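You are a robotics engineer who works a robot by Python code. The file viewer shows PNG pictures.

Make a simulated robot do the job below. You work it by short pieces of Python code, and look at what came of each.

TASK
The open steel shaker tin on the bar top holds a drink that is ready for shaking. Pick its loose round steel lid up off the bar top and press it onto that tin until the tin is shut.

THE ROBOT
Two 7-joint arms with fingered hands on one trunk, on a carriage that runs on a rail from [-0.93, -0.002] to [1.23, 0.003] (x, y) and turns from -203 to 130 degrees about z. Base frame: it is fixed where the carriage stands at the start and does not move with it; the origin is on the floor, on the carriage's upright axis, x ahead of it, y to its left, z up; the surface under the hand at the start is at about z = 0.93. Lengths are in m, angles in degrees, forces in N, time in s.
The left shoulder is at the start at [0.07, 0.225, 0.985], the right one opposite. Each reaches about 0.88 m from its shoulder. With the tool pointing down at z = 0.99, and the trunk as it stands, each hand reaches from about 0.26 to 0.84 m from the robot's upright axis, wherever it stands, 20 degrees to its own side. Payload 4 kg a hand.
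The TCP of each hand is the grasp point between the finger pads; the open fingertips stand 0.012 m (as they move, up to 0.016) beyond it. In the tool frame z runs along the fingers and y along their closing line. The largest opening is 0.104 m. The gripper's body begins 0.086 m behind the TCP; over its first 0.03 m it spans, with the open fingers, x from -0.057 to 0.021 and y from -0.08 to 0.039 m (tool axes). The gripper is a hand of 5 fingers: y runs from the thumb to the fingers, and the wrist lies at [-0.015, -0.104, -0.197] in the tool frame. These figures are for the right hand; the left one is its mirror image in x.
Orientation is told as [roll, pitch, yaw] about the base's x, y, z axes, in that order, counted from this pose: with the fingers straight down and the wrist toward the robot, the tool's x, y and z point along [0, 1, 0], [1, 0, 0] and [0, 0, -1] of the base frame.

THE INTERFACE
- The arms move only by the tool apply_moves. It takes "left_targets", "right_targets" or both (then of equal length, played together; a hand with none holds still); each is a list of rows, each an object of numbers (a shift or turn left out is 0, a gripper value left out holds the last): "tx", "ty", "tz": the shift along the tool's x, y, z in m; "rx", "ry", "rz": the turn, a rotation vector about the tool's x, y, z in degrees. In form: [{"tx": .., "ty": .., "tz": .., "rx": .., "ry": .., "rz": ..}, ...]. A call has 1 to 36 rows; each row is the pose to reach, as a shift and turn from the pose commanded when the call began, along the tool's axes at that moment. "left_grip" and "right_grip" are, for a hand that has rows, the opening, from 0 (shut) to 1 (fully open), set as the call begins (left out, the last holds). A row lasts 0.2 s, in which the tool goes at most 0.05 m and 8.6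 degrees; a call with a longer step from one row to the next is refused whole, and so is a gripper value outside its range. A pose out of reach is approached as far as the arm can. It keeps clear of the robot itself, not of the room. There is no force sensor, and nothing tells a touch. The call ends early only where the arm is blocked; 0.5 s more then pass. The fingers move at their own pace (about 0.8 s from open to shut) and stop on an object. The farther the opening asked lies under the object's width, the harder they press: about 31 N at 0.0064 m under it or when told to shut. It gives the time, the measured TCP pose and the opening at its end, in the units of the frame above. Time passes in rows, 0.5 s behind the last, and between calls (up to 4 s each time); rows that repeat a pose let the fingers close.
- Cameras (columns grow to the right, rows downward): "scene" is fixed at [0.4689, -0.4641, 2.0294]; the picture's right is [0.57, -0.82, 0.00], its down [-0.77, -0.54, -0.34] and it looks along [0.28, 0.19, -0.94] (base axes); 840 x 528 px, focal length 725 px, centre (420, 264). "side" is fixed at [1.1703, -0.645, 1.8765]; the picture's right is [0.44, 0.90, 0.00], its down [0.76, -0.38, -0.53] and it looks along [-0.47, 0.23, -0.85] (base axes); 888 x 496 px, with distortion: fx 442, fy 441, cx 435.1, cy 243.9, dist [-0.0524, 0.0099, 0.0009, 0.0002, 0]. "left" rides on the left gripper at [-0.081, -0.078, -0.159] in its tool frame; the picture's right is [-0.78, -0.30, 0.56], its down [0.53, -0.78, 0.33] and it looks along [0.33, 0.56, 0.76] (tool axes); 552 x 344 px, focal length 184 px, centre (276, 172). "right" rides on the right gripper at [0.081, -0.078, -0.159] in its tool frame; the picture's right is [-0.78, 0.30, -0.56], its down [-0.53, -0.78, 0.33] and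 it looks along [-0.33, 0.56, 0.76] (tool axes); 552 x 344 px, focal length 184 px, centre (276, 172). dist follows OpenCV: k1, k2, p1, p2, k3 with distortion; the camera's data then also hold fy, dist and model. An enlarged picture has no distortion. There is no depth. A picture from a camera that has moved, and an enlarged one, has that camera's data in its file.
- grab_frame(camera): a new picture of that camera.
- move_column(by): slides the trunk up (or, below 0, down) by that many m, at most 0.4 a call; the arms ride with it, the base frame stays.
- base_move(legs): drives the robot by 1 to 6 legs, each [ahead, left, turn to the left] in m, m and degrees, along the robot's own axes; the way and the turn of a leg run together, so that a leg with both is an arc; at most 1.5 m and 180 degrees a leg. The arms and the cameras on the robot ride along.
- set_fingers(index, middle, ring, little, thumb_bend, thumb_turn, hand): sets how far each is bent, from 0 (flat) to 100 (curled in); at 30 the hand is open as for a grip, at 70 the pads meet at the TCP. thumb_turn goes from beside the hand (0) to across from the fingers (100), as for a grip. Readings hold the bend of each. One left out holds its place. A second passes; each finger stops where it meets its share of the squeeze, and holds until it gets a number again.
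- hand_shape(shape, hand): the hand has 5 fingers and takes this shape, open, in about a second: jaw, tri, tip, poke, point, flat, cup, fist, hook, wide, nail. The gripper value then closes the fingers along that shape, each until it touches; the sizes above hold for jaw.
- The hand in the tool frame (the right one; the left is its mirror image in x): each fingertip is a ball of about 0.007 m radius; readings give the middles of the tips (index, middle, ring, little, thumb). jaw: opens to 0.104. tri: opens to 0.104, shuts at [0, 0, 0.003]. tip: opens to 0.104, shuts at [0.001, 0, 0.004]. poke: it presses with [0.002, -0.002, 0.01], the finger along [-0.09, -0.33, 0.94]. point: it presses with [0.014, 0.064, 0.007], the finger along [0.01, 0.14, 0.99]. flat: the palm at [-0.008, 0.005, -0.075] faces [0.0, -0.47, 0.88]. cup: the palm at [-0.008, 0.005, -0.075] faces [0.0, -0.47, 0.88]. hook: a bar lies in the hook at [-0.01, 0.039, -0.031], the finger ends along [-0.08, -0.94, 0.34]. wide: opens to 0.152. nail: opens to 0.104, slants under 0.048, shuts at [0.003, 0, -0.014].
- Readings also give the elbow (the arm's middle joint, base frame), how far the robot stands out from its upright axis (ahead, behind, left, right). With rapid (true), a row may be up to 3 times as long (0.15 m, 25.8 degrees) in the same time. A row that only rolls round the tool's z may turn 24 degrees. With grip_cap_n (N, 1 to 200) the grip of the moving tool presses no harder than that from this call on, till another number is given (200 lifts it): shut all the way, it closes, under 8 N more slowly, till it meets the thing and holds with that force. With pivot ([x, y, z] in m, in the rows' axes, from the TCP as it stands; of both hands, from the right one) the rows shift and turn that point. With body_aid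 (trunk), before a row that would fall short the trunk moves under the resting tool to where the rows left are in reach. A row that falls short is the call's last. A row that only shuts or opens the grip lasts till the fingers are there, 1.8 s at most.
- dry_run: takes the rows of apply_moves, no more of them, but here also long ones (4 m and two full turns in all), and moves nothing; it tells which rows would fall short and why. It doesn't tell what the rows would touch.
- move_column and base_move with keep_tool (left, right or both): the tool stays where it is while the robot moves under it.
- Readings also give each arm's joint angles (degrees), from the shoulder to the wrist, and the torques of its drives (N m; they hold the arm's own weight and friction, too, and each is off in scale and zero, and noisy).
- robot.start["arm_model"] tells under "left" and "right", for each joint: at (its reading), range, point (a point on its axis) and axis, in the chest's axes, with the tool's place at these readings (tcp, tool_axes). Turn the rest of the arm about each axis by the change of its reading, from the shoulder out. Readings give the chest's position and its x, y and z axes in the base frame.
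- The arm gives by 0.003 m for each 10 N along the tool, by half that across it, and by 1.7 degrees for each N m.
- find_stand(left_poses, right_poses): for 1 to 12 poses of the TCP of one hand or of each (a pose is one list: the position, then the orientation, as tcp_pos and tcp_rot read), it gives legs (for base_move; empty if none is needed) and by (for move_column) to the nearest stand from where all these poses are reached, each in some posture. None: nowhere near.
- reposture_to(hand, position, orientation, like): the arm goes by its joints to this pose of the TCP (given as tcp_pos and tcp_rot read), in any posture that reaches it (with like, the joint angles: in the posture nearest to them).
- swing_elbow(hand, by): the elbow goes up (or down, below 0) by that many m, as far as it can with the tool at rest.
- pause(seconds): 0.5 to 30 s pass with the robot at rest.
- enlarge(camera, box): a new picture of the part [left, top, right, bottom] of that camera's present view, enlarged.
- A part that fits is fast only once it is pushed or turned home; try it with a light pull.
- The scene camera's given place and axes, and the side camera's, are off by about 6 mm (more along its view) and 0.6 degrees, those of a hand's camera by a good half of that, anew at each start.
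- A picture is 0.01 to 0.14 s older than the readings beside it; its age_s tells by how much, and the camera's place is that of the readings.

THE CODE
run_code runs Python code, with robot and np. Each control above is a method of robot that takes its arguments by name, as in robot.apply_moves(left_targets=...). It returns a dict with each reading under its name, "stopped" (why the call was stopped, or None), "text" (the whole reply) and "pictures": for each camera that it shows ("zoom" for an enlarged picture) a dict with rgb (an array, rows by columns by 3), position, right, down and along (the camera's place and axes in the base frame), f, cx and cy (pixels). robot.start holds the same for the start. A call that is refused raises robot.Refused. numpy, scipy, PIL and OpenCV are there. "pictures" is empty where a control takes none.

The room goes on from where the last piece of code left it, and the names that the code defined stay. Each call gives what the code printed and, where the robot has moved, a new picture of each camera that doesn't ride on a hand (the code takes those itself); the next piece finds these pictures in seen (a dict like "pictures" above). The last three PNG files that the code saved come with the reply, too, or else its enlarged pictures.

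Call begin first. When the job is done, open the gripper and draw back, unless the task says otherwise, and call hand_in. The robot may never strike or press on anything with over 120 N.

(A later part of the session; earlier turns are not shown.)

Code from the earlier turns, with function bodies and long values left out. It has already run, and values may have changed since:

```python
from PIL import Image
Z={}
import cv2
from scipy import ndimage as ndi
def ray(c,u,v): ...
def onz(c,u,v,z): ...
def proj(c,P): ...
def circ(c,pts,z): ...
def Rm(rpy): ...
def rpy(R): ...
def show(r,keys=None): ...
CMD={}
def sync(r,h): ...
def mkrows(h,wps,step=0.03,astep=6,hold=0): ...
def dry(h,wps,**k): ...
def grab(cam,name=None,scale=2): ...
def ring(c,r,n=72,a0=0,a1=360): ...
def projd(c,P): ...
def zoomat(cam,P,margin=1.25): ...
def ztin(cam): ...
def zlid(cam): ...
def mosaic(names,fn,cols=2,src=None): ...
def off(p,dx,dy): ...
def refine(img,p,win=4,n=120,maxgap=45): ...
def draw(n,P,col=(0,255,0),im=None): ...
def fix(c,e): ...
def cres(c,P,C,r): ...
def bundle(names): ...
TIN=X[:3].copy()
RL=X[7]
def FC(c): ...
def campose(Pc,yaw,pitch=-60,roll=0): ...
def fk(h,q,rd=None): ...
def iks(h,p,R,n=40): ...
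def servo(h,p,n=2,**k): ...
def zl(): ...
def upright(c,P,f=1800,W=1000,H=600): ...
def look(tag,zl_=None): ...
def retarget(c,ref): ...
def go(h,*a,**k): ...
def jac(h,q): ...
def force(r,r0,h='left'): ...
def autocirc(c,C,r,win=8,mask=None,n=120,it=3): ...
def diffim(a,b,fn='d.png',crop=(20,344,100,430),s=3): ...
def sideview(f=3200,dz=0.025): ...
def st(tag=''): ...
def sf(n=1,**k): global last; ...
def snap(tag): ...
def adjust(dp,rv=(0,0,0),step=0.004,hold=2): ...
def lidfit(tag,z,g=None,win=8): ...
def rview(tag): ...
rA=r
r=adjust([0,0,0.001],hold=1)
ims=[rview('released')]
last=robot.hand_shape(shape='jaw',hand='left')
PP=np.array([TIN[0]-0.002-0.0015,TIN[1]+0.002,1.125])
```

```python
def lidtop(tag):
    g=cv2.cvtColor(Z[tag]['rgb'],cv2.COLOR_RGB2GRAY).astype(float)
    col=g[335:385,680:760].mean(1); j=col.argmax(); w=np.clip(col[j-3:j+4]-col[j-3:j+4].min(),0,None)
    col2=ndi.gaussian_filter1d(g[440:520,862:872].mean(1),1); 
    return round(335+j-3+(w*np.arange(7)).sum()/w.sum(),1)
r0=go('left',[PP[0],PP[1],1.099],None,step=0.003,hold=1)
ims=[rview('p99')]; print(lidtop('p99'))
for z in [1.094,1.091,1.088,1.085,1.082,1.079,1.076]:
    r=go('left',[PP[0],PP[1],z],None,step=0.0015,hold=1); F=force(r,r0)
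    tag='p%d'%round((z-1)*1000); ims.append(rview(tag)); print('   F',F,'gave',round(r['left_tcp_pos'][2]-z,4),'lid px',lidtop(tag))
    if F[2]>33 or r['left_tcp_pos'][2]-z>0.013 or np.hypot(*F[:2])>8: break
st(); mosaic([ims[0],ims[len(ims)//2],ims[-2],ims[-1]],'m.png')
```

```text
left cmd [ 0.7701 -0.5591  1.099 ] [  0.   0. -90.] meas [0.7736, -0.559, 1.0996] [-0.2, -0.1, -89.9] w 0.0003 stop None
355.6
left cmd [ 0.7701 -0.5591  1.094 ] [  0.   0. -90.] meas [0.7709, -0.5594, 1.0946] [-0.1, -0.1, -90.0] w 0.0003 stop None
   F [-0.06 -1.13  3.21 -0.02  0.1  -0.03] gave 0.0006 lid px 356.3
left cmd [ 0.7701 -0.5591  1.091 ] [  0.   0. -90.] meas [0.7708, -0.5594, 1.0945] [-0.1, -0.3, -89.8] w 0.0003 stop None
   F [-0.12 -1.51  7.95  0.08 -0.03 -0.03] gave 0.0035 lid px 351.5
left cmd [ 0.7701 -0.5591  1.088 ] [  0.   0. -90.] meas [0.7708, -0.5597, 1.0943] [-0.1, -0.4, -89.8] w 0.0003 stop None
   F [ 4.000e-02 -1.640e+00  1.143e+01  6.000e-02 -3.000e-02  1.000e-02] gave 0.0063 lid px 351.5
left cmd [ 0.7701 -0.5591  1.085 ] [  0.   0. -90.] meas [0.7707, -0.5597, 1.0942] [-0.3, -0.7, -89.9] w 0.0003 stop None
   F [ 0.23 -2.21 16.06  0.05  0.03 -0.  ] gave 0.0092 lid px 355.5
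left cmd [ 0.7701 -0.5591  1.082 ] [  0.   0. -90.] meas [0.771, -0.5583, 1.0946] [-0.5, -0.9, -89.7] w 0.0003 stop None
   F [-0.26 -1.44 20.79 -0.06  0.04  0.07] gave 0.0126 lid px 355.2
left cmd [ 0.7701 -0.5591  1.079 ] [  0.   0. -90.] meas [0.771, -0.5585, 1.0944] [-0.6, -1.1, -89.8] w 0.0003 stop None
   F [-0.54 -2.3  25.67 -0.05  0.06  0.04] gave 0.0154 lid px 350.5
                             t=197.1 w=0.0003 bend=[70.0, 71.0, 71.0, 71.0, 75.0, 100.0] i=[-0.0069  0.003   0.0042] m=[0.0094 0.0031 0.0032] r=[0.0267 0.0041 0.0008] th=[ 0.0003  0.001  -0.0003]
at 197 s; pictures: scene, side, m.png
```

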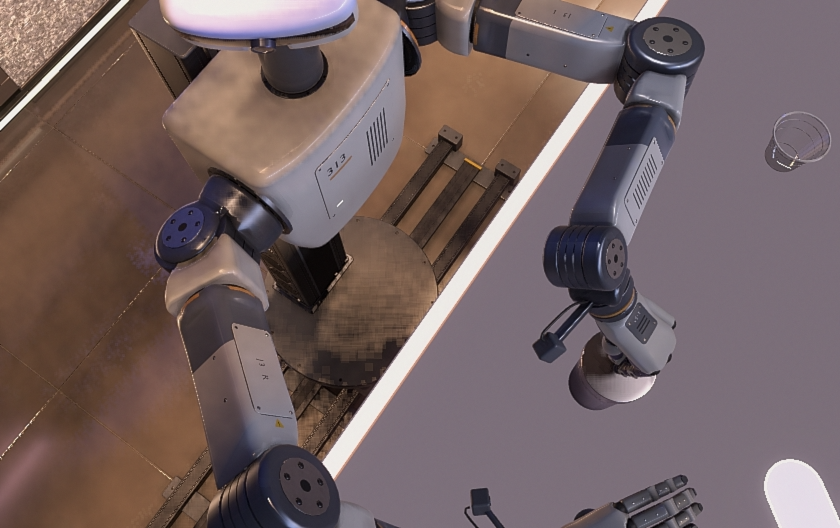

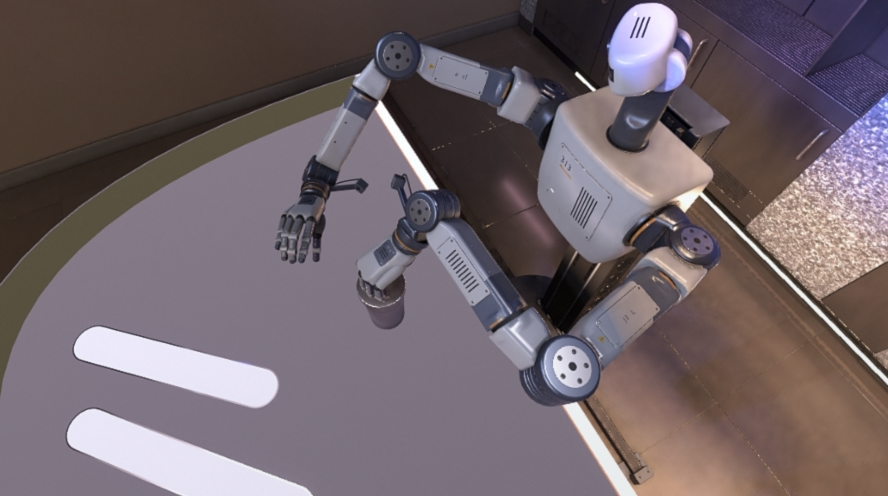

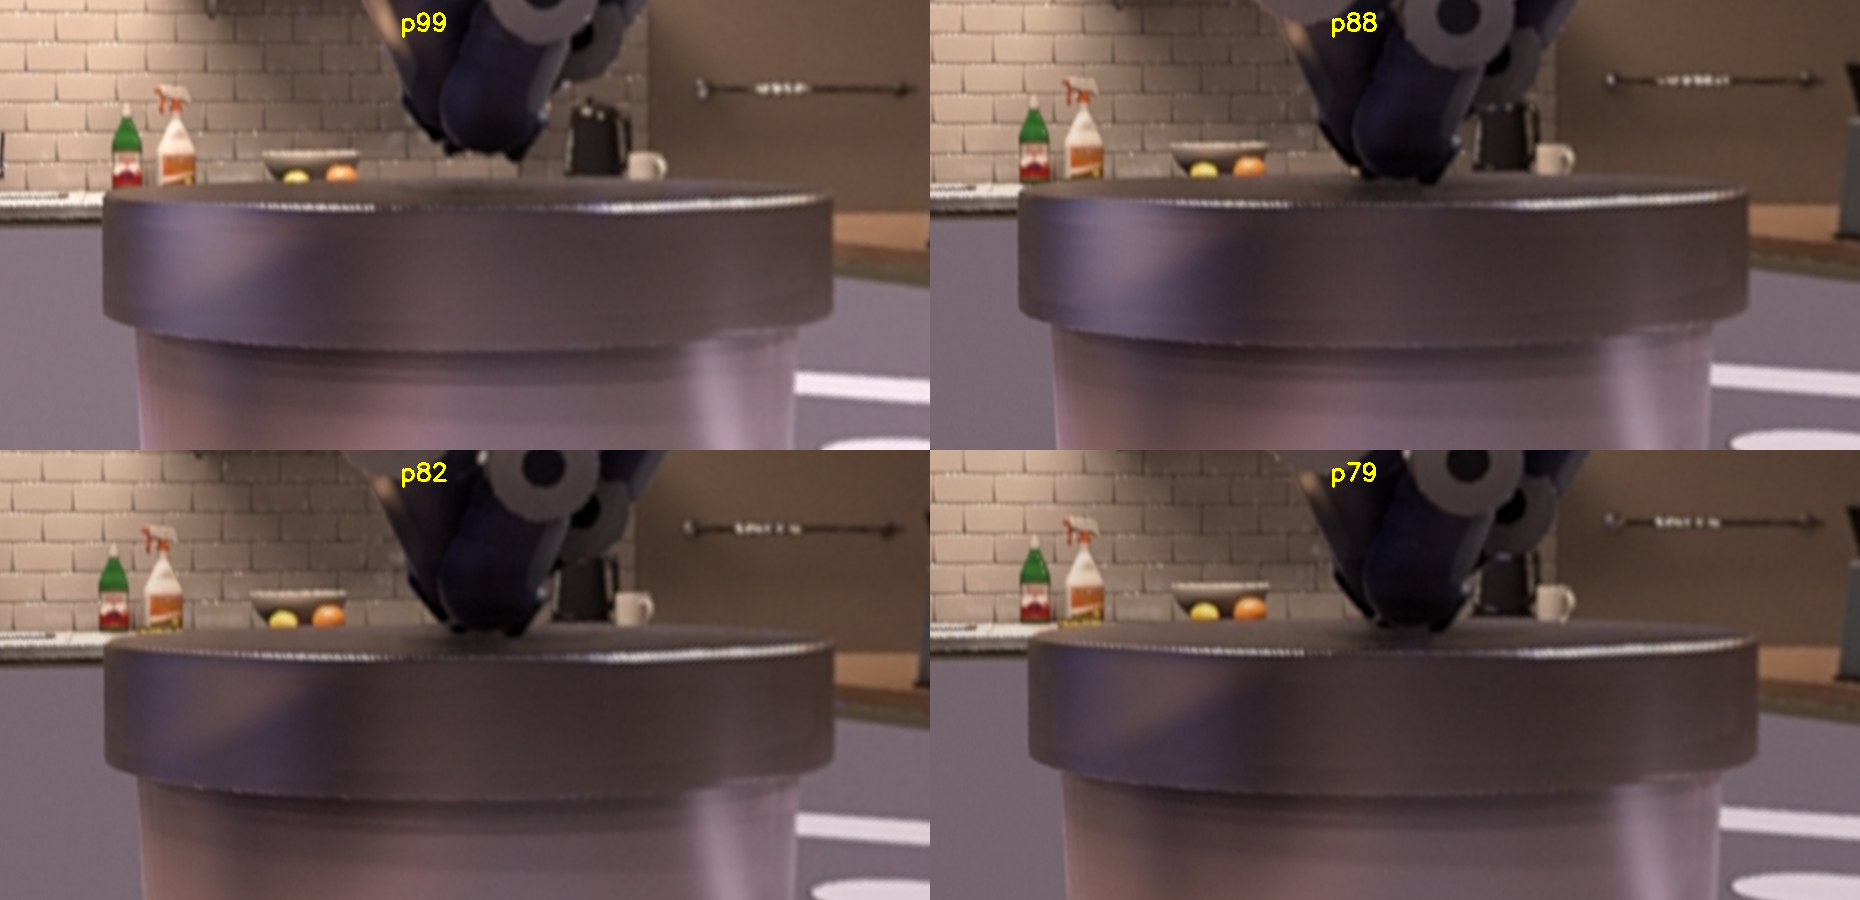

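```python
r=go('left',[PP[0],PP[1],1.075],None,step=0.0015,hold=5); print('   F',force(r,r0),'gave',round(r['left_tcp_pos'][2]-1.075,4)); st()
ims=[rview('max')]
go('left',[PP[0],PP[1],1.097],None,step=0.004)
go('left',[PP[0],PP[1],1.13],None,step=0.012,hold=1)
ims.append(rview('after'))
go('left',[TIN[0]-0.009-0.0015,TIN[1]+0.008+0.0005,1.13],None,hold=6,grip=1.0)
sf(1,index=14,middle=22,ring=24,little=15,thumb_bend=35,thumb_turn=100)
mosaic(ims,'m.png')
Z['p1']=zoomat('scene',np.vstack([ring(TIN,0.06),ring(TIN-[0,0,0.15],0.04)]),1.2)
c=FC(Z['p1']); im=draw('p1',proj(c,ring(TIN+[0,0,0.003],RL))); im=draw('p1',proj(c,ring([TIN[0],TIN[1],0.9343],0.0382,40,120,260)),(255,255,0),im); Image.fromarray(im).save('s.png')
```

```text
left cmd [ 0.7701 -0.5591  1.075 ] [  0.   0. -90.] meas [0.7709, -0.5585, 1.0944] [-0.7, -1.4, -89.8] w 0.0003 stop None
   F [ 6.500e-01 -4.310e+00  3.029e+01 -2.000e-02  1.200e-01 -0.000e+00] gave 0.0194
                             t=198.8 w=0.0003 bend=[71.0, 71.0, 71.0, 71.0, 75.0, 100.0] i=[-0.0069  0.003   0.0042] m=[0.0094 0.0031 0.0032] r=[0.0267 0.0041 0.0008] th=[ 0.0003  0.001  -0.0003]
left cmd [ 0.7701 -0.5591  1.097 ] [  0.   0. -90.] meas [0.7715, -0.5602, 1.0963] [0.1, 0.1, -90.0] w 0.0003 stop None
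left cmd [ 0.7701 -0.5591  1.13  ] [  0.   0. -90.] meas [0.7724, -0.5591, 1.1295] [0.1, 0.1, -90.0] w 0.0003 stop None
left cmd [ 0.7631 -0.5526  1.13  ] [  0.   0. -90.] meas [0.7638, -0.5526, 1.1297] [0.1, 0.1, -90.0] w 0.0967 stop None
[14, 22, 24, 15, 35, 100]    t=206.4 w=0.1202 bend=[14.0, 22.0, 24.0, 16.0, 33.0, 98.0] i=[-0.009   0.0793 -0.009 ] m=[0.0109 0.0726 0.0017] r=[ 0.0297  0.0683 -0.003 ] th=[ 0.0002 -0.0536  0.0036]
  pause                      t=207.4 w=0.1197 bend=[14.0, 22.0, 24.0, 15.0, 33.0, 99.0] i=[-0.009   0.0793 -0.009 ] m=[0.0109 0.0726 0.0017] r=[ 0.0297  0.0683 -0.003 ] th=[ 0.0002 -0.0536  0.0036]
at 207 s; pictures: scene, side, m.png, s.png
```

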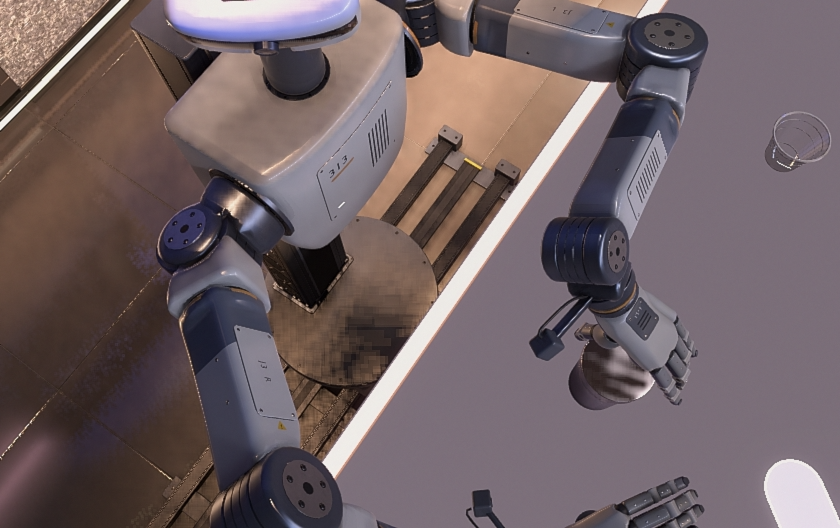

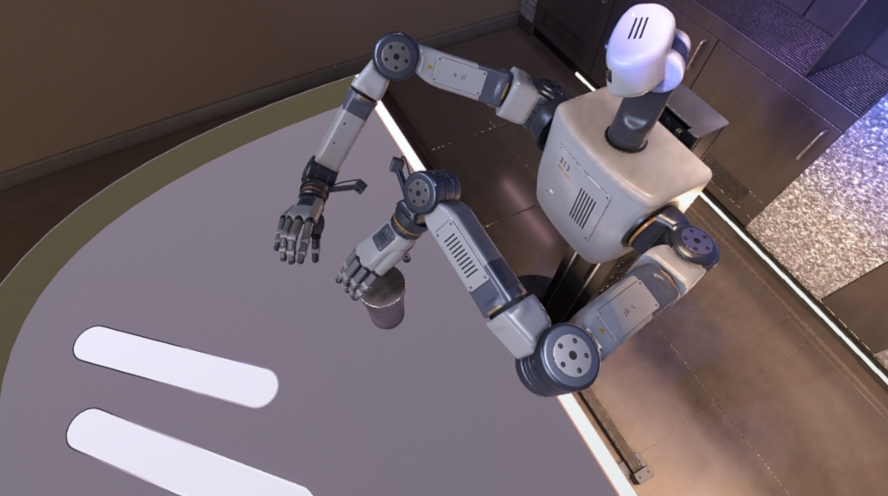

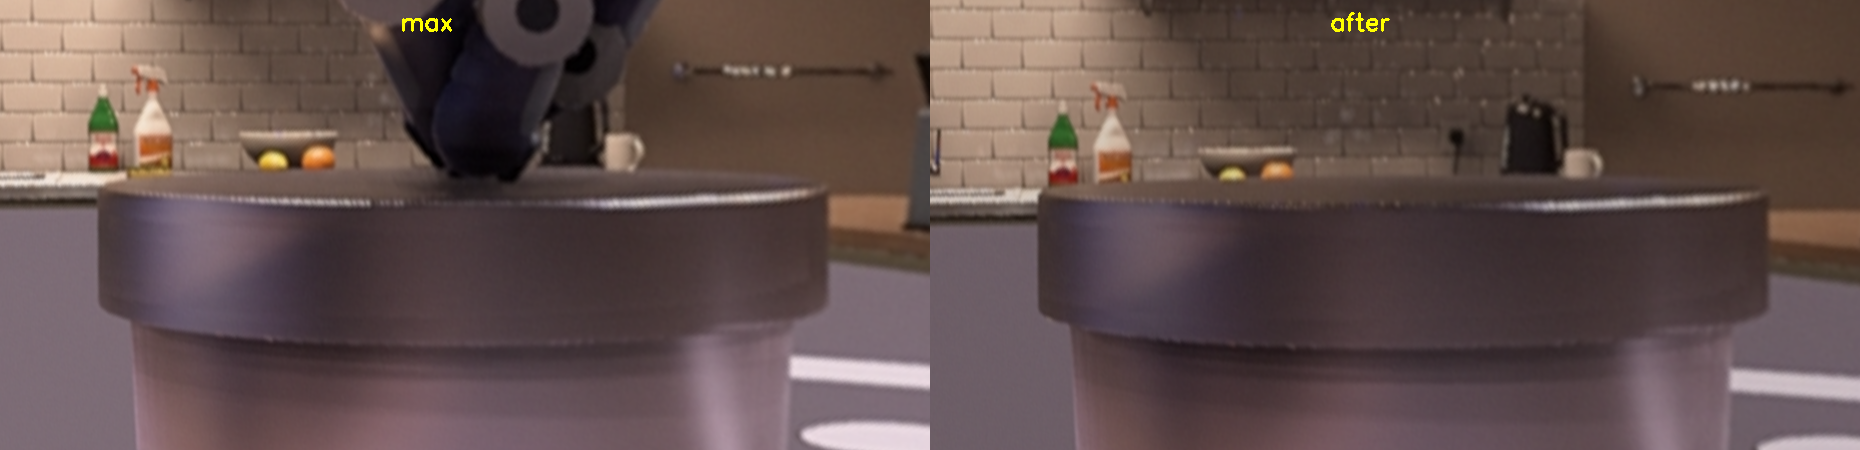

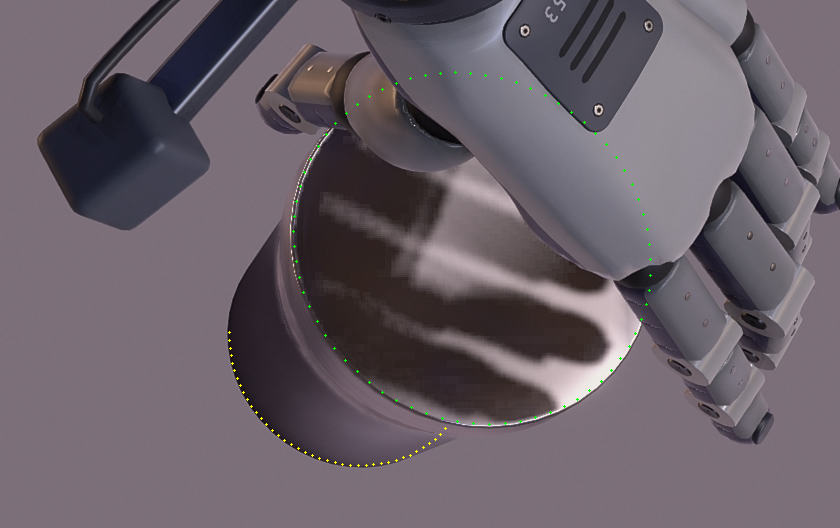

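```python
q=np.array([TIN[0]-0.0105-0.0012,TIN[1]+0.008,1.0792])
go('left',[q[0],q[1],1.10],None,step=0.012,hold=1)
go('left',q,None,step=0.005,hold=1)
sf(0,middle=24,ring=26,thumb_bend=35)
q[1]=TIN[1]+0.0048
rB=go('left',q,None,step=0.002,hold=1)
sf(0,middle=27,ring=29,thumb_bend=39)
sf(1,middle=30,ring=33,thumb_bend=44)
def rview2(tag):
    P=np.vstack([ring(TIN-[0,0,0.06],0.05),ring(TIN+[0,0,0.015],0.062)])
    z=zoomat('right',P,1.1); v=upright(FC(z),TIN+[0,0,-0.015],f=1600); Z[tag]=v
    im=v['rgb'][50:600,80:940].copy(); cv2.putText(im,tag,(400,30),0,0.8,(255,255,0),2); return im
BOXS=[555,320,675,420]
def sview(tag):
    z=robot.enlarge(camera='scene',box=BOXS)['pictures']['zoom']; z['cam']='scene'; Z[tag]=z
ims=[rview2('q0')]; sview('sq0'); rB=last
for dz in [0.002,0.004,0.006]:
    r=go('left',q+[0,0,dz],None,step=0.001,hold=1); print('   F',force(r,rB)); st(); ims.append(rview2('q%d'%round(dz*1000)))
sview('sq6')
mosaic(ims,'m.png'); diffim('sq0','sq6',crop=(0,528,150,700),s=2)
```

```text
left cmd [ 0.7619 -0.5531  1.1   ] [  0.   0. -90.] meas [0.7642, -0.5539, 1.1007] [0.1, 0.1, -90.0] w 0.1197 stop None
left cmd [ 0.7619 -0.5531  1.0792] [  0.   0. -90.] meas [0.7649, -0.5538, 1.079] [0.1, 0.1, -90.0] w 0.1197 stop None
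[24, 26, 35]                 t=210.7 w=0.1197 bend=[14.0, 24.0, 26.0, 15.0, 33.0, 99.0] i=[-0.009   0.0793 -0.009 ] m=[0.0108 0.0693 0.0026] r=[ 0.0281  0.0658 -0.0008] th=[-0.0003 -0.0532  0.0022]
left cmd [ 0.7619 -0.5563  1.0792] [  0.   0. -90.] meas [0.7639, -0.5559, 1.0788] [0.1, 0.1, -90.0] w 0.1197 stop None
[27, 29, 39]                 t=212.9 w=0.1173 bend=[14.0, 27.0, 28.0, 15.0, 33.0, 98.0] i=[-0.009   0.0793 -0.009 ] m=[0.011  0.0637 0.0025] r=[ 0.0271  0.0634 -0.0002] th=[ 0.0007 -0.0511  0.0023]
[30, 33, 44]                 t=214.1 w=0.1181 bend=[14.0, 30.0, 33.0, 15.0, 34.0, 99.0] i=[-0.009   0.0793 -0.009 ] m=[0.0115 0.0608 0.0043] r=[ 0.0282  0.0551 -0.0002] th=[ 0.0034 -0.0526  0.0016]
  pause                      t=215.2 w=0.1184 bend=[14.0, 30.0, 33.0, 15.0, 36.0, 99.0] i=[-0.009   0.0793 -0.009 ] m=[0.0115 0.0608 0.0043] r=[0.0272 0.0554 0.0006] th=[ 0.0028 -0.0512  0.0018]
left cmd [ 0.7619 -0.5563  1.0812] [  0.   0. -90.] meas [0.764, -0.5559, 1.0795] [0.1, 0.2, -90.0] w 0.1183 stop None
   F [ 0.16 -1.02 -1.72  0.04  0.09 -0.09]
                             t=216.0 w=0.1183 bend=[14.0, 30.0, 33.0, 15.0, 36.0, 99.0] i=[-0.009   0.0793 -0.009 ] m=[0.0115 0.0608 0.0043] r=[0.0272 0.0554 0.0006] th=[ 0.0028 -0.0512  0.0018]
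left cmd [ 0.7619 -0.5563  1.0832] [  0.   0. -90.] meas [0.7633, -0.5563, 1.0824] [0.0, 0.2, -90.0] w 0.1184 stop None
   F [ 0.24 -0.31 -0.1   0.18  0.12 -0.08]
                             t=216.7 w=0.1184 bend=[14.0, 30.0, 33.0, 15.0, 36.0, 99.0] i=[-0.009   0.0793 -0.009 ] m=[0.0115 0.0608 0.0043] r=[0.0272 0.0554 0.0006] th=[ 0.0028 -0.0512  0.0018]
left cmd [ 0.7619 -0.5563  1.0852] [  0.   0. -90.] meas [0.7626, -0.5562, 1.0855] [0.1, 0.1, -90.0] w 0.1184 stop None
   F [-0.78  0.24 -0.39 -0.02  0.05  0.02]
                             t=217.8 w=0.1184 bend=[14.0, 30.0, 33.0, 15.0, 36.0, 100.0] i=[-0.009   0.0793 -0.009 ] m=[0.0113 0.0594 0.0036] r=[ 0.0285  0.0561 -0.0004] th=[ 0.0039 -0.0523  0.002 ]
at 218 s; pictures: scene, side, m.png, d.png
```

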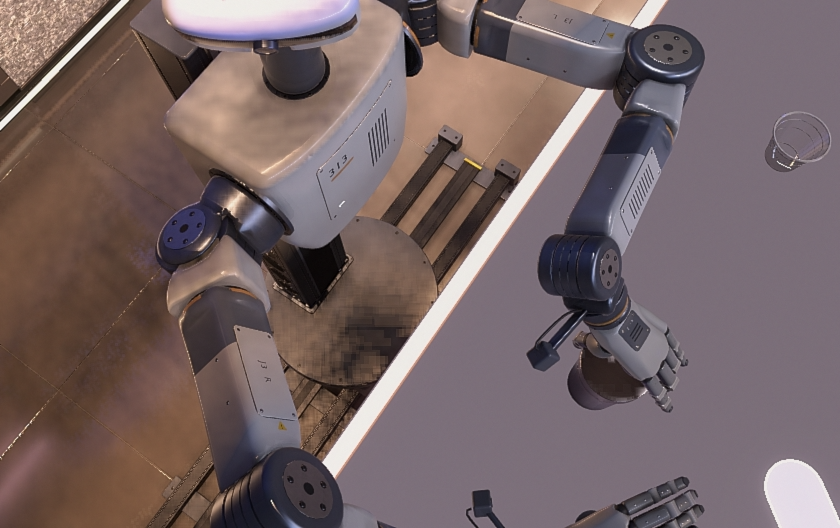

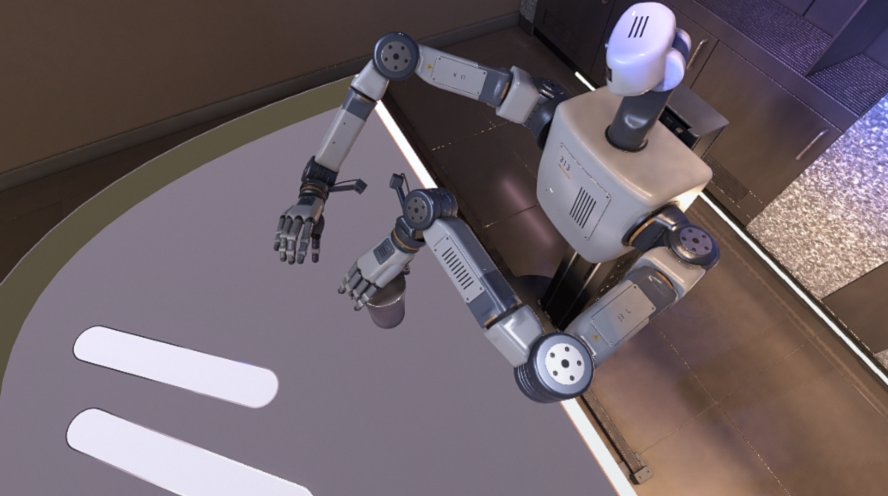

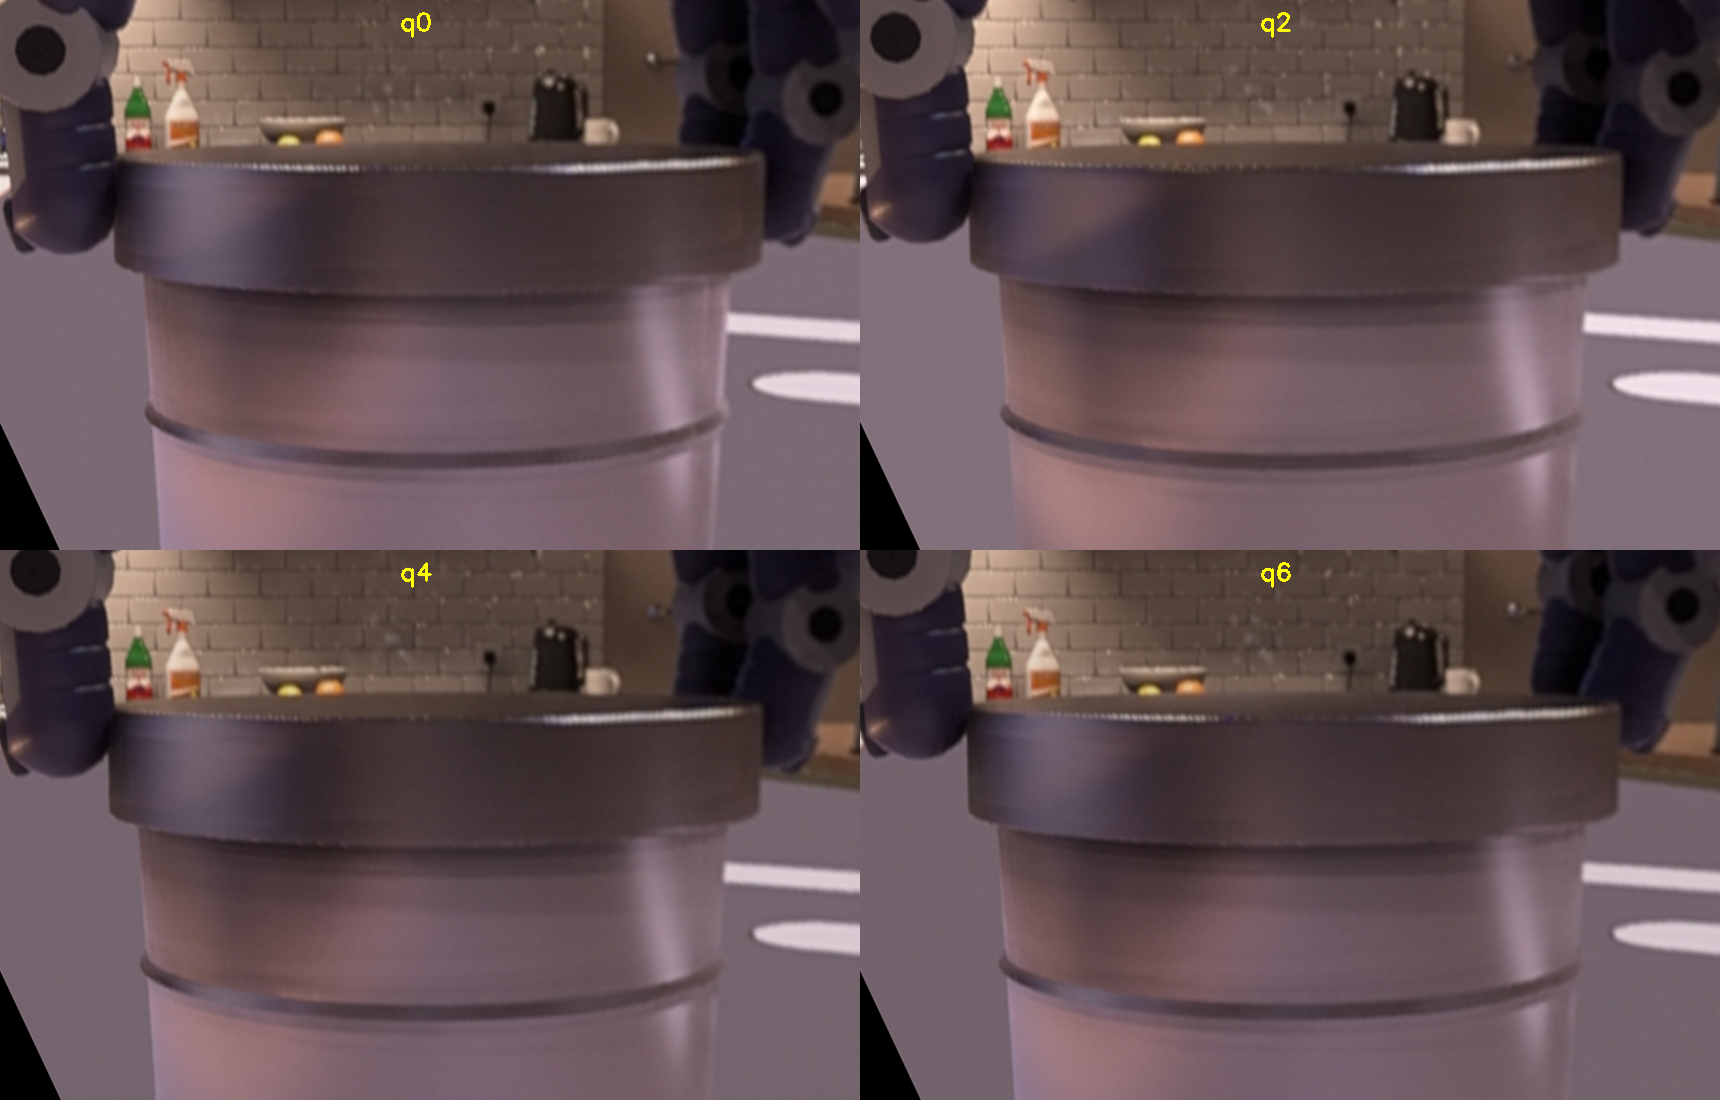

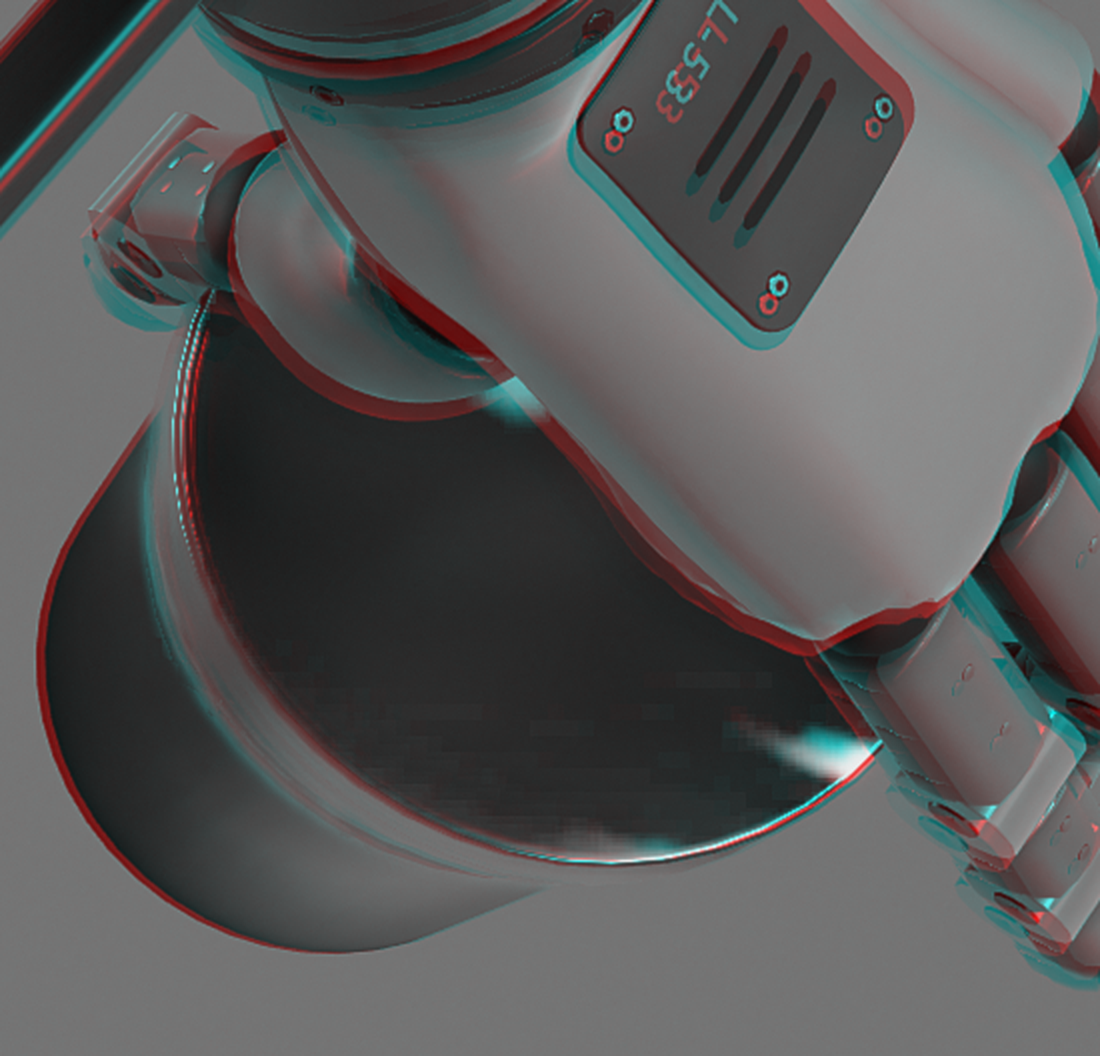

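```python
sf(0,middle=24,ring=26,thumb_bend=35)
q[2]=1.0775; q[1]+=0.0006
go('left',q,None,step=0.003,hold=1)
sf(0,middle=28,ring=30,thumb_bend=41)
sf(0,middle=31,ring=34,thumb_bend=48)
sf(1,middle=33,ring=36,thumb_bend=52)
rB=go('left',q,None,hold=1)
ims=[rview2('q0')]; sview('sq0')
for dz in [0.002,0.004,0.006]:
    r=go('left',q+[0,0,dz],None,step=0.001,hold=1); print('   F',force(r,rB)); st(); ims.append(rview2('q%d'%round(dz*1000)))
sview('sq6')
mosaic(ims,'m.png')
```

```text
[24, 26, 35]                 t=218.8 w=0.1199 bend=[14.0, 24.0, 26.0, 15.0, 33.0, 98.0] i=[-0.009   0.0793 -0.009 ] m=[0.0111 0.0704 0.0018] r=[ 0.0281  0.0652 -0.0028] th=[-0.0005 -0.0543  0.0032]
left cmd [ 0.7619 -0.5557  1.0775] [  0.   0. -90.] meas [0.7647, -0.5559, 1.0771] [0.1, 0.1, -90.0] w 0.1198 stop None
[28, 30, 41]                 t=221.0 w=0.1215 bend=[14.0, 28.0, 30.0, 15.0, 21.0, 99.0] i=[-0.009   0.0793 -0.009 ] m=[0.0105 0.0626 0.0033] r=[0.0275 0.0593 0.0002] th=[ 0.0019 -0.0548  0.0027]
[31, 34, 48]                 t=222.3 w=0.1198 bend=[14.0, 32.0, 34.0, 15.0, 38.0, 100.0] i=[-0.009   0.0793 -0.009 ] m=[0.0115 0.0565 0.0043] r=[0.0272 0.054  0.0006] th=[ 0.0081 -0.0524  0.0012]
[33, 36, 52]                 t=223.6 w=0.1146 bend=[14.0, 30.0, 33.0, 15.0, 40.0, 100.0] i=[-0.009   0.0793 -0.009 ] m=[0.012  0.0587 0.0032] r=[ 0.0293  0.0556 -0.0011] th=[ 0.0052 -0.0471  0.0016]
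  pause                      t=224.9 w=0.1146 bend=[14.0, 30.0, 32.0, 15.0, 40.0, 100.0] i=[-0.009   0.0793 -0.009 ] m=[0.0084 0.0604 0.0033] r=[ 0.0258  0.0571 -0.0016] th=[ 0.012  -0.0481  0.0008]
left cmd [ 0.7619 -0.5557  1.0775] [  0.   0. -90.] meas [0.7642, -0.5558, 1.0767] [0.1, -0.1, -90.0] w 0.1188 stop None
left cmd [ 0.7619 -0.5557  1.0795] [  0.   0. -90.] meas [0.7632, -0.5563, 1.078] [0.1, 0.1, -89.9] w 0.1185 stop None
   F [ 0.32  0.18 -3.23  0.05  0.09  0.01]
                             t=226.4 w=0.1185 bend=[14.0, 33.0, 36.0, 15.0, 38.0, 100.0] i=[-0.009   0.0793 -0.009 ] m=[0.0106 0.054  0.0047] r=[0.0283 0.0525 0.0017] th=[ 0.0092 -0.0518  0.0014]
left cmd [ 0.7619 -0.5557  1.0815] [  0.   0. -90.] meas [0.7637, -0.5555, 1.0801] [0.1, 0.2, -89.9] w 0.1185 stop None
   F [ 0.83  0.16 -3.97  0.1   0.1  -0.01]
                             t=227.2 w=0.1185 bend=[14.0, 33.0, 36.0, 15.0, 38.0, 100.0] i=[-0.009   0.0793 -0.009 ] m=[0.0106 0.054  0.0047] r=[0.0283 0.0525 0.0017] th=[ 0.0092 -0.0518  0.0014]
left cmd [ 0.7619 -0.5557  1.0835] [  0.   0. -90.] meas [0.7632, -0.5561, 1.082] [0.1, 0.2, -89.9] w 0.1185 stop None
   F [ 0.95  0.35 -4.16  0.06  0.14 -0.03]
                             t=228.0 w=0.1185 bend=[14.0, 33.0, 36.0, 15.0, 38.0, 100.0] i=[-0.009   0.0793 -0.009 ] m=[0.0106 0.054  0.0047] r=[0.0283 0.0525 0.0017] th=[ 0.0092 -0.0518  0.0014]
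at 228 s; pictures: scene, side, m.png
```

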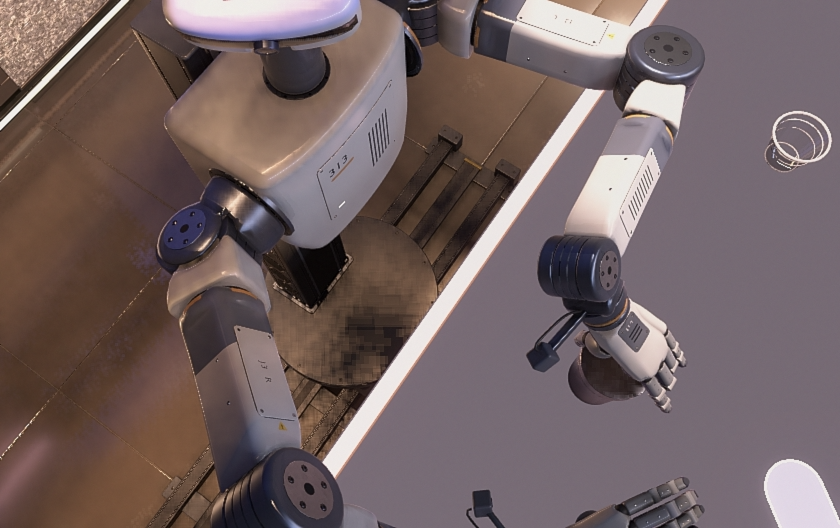

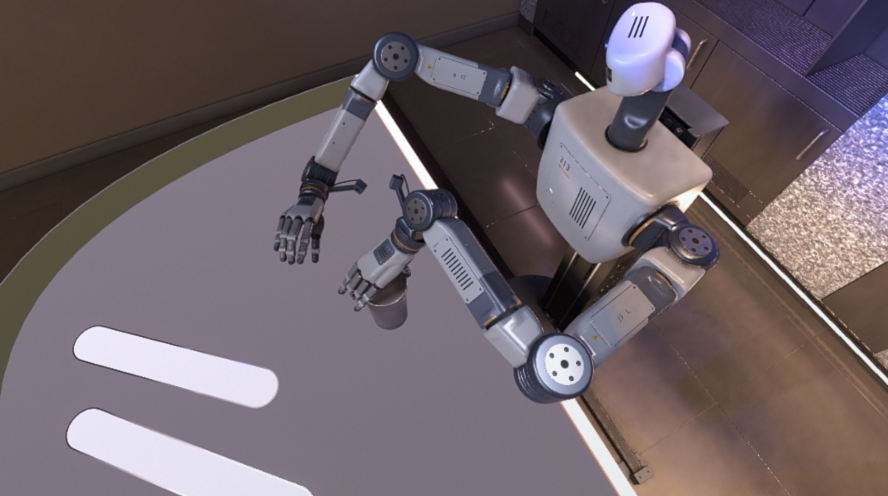

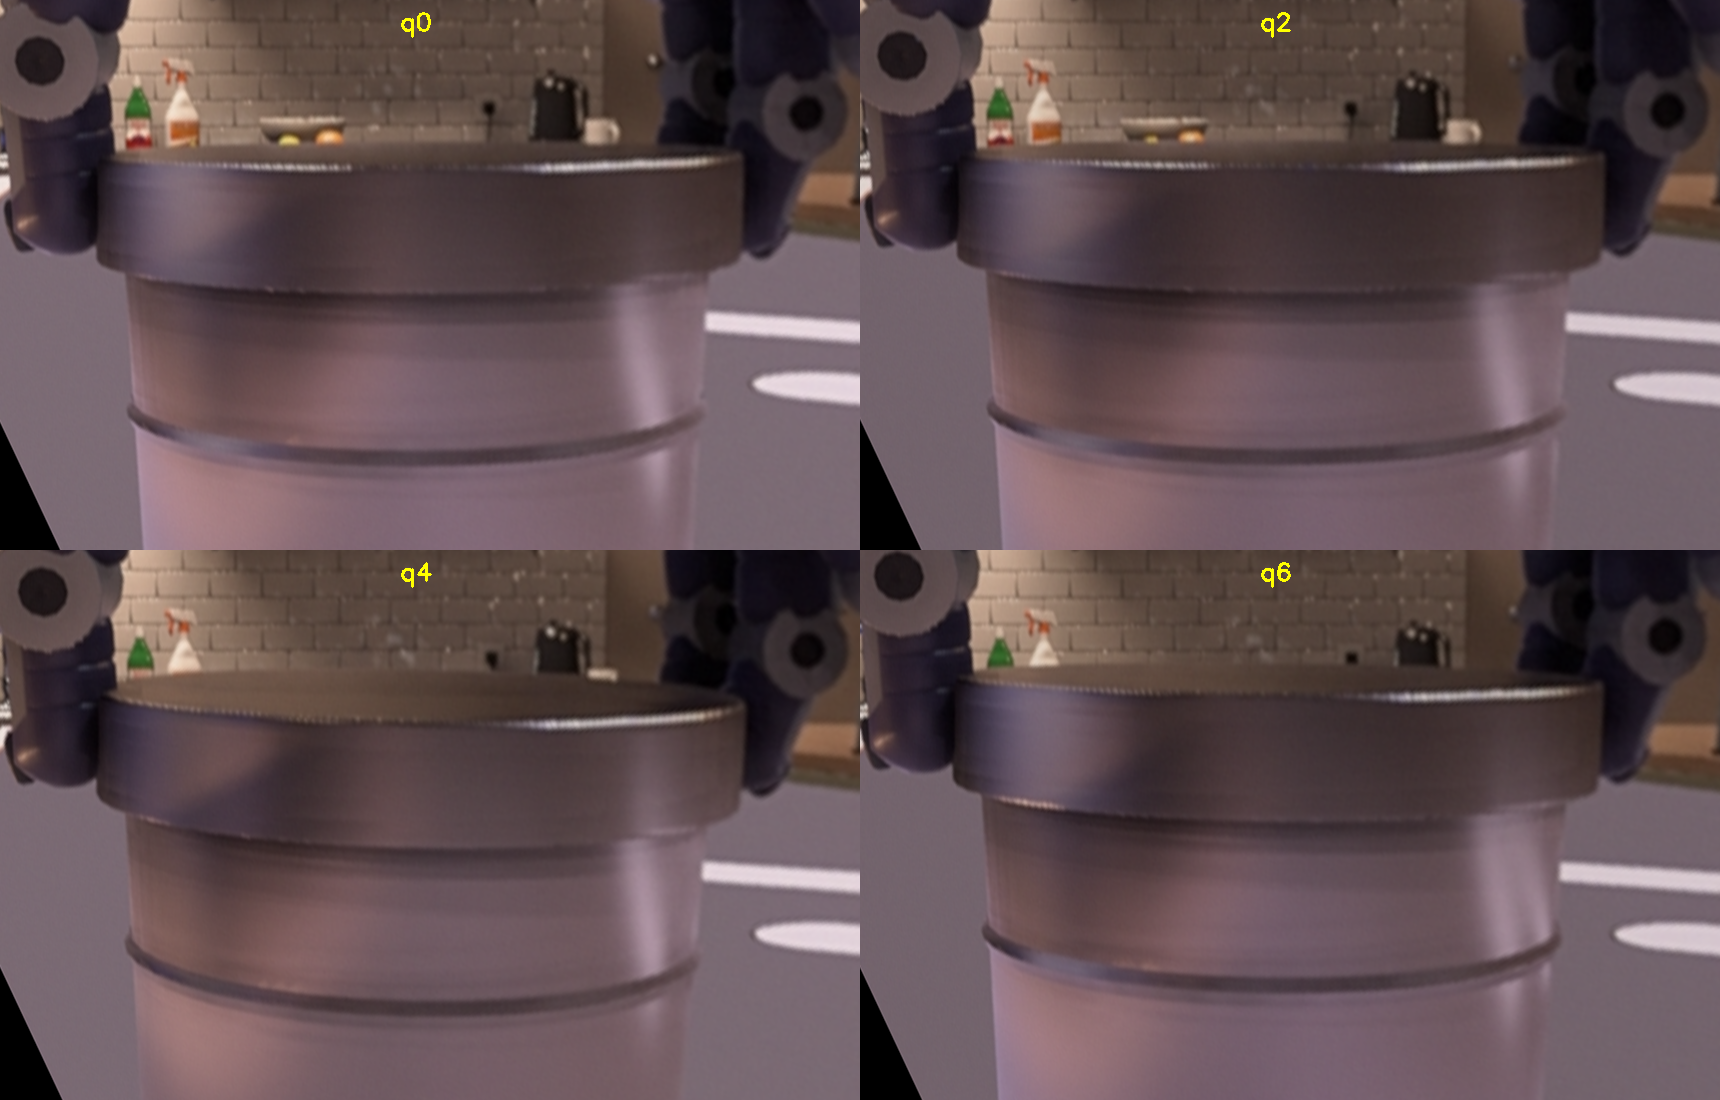

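```python
r=go('left',q+[0,0,-0.0005],None,step=0.001,hold=4); print(force(r,rB)); ims=[rview2('down')]
sf(0,middle=30,ring=32,thumb_bend=43)
sf(0,middle=22,ring=24,thumb_bend=30)
ims.append(rview2('open'))
go('left',q+[0,0,0.055],None,step=0.008,hold=1)
ims.append(rview2('clear'))
mosaic(ims,'m.png')
sview('sfin'); Image.fromarray(Z['sfin']['rgb']).save('s.png')
```

```text
left cmd [ 0.7619 -0.5557  1.077 ] [  0.   0. -90.] meas [0.7644, -0.5558, 1.0783] [0.2, -0.1, -89.8] w 0.1186 stop None
[ 1.32  0.73  2.88  0.13  0.01 -0.02]
[30, 32, 43]                 t=231.8 w=0.1085 bend=[14.0, 29.0, 33.0, 15.0, 44.0, 92.0] i=[-0.009   0.0793 -0.009 ] m=[0.0112 0.0617 0.0043] r=[0.0294 0.0559 0.0014] th=[-0.0129 -0.0436  0.0024]
[22, 24, 30]                 t=232.9 w=0.1279 bend=[14.0, 21.0, 24.0, 15.0, 28.0, 92.0] i=[-0.009   0.0793 -0.009 ] m=[0.0107 0.0741 0.0013] r=[ 0.029   0.0692 -0.0024] th=[-0.0081 -0.0624  0.0006]
left cmd [ 0.7619 -0.5557  1.1325] [  0.   0. -90.] meas [0.7631, -0.5561, 1.1324] [0.3, 0.1, -89.9] w 0.1265 stop None
at 235 s; pictures: scene, side, m.png, s.png
```

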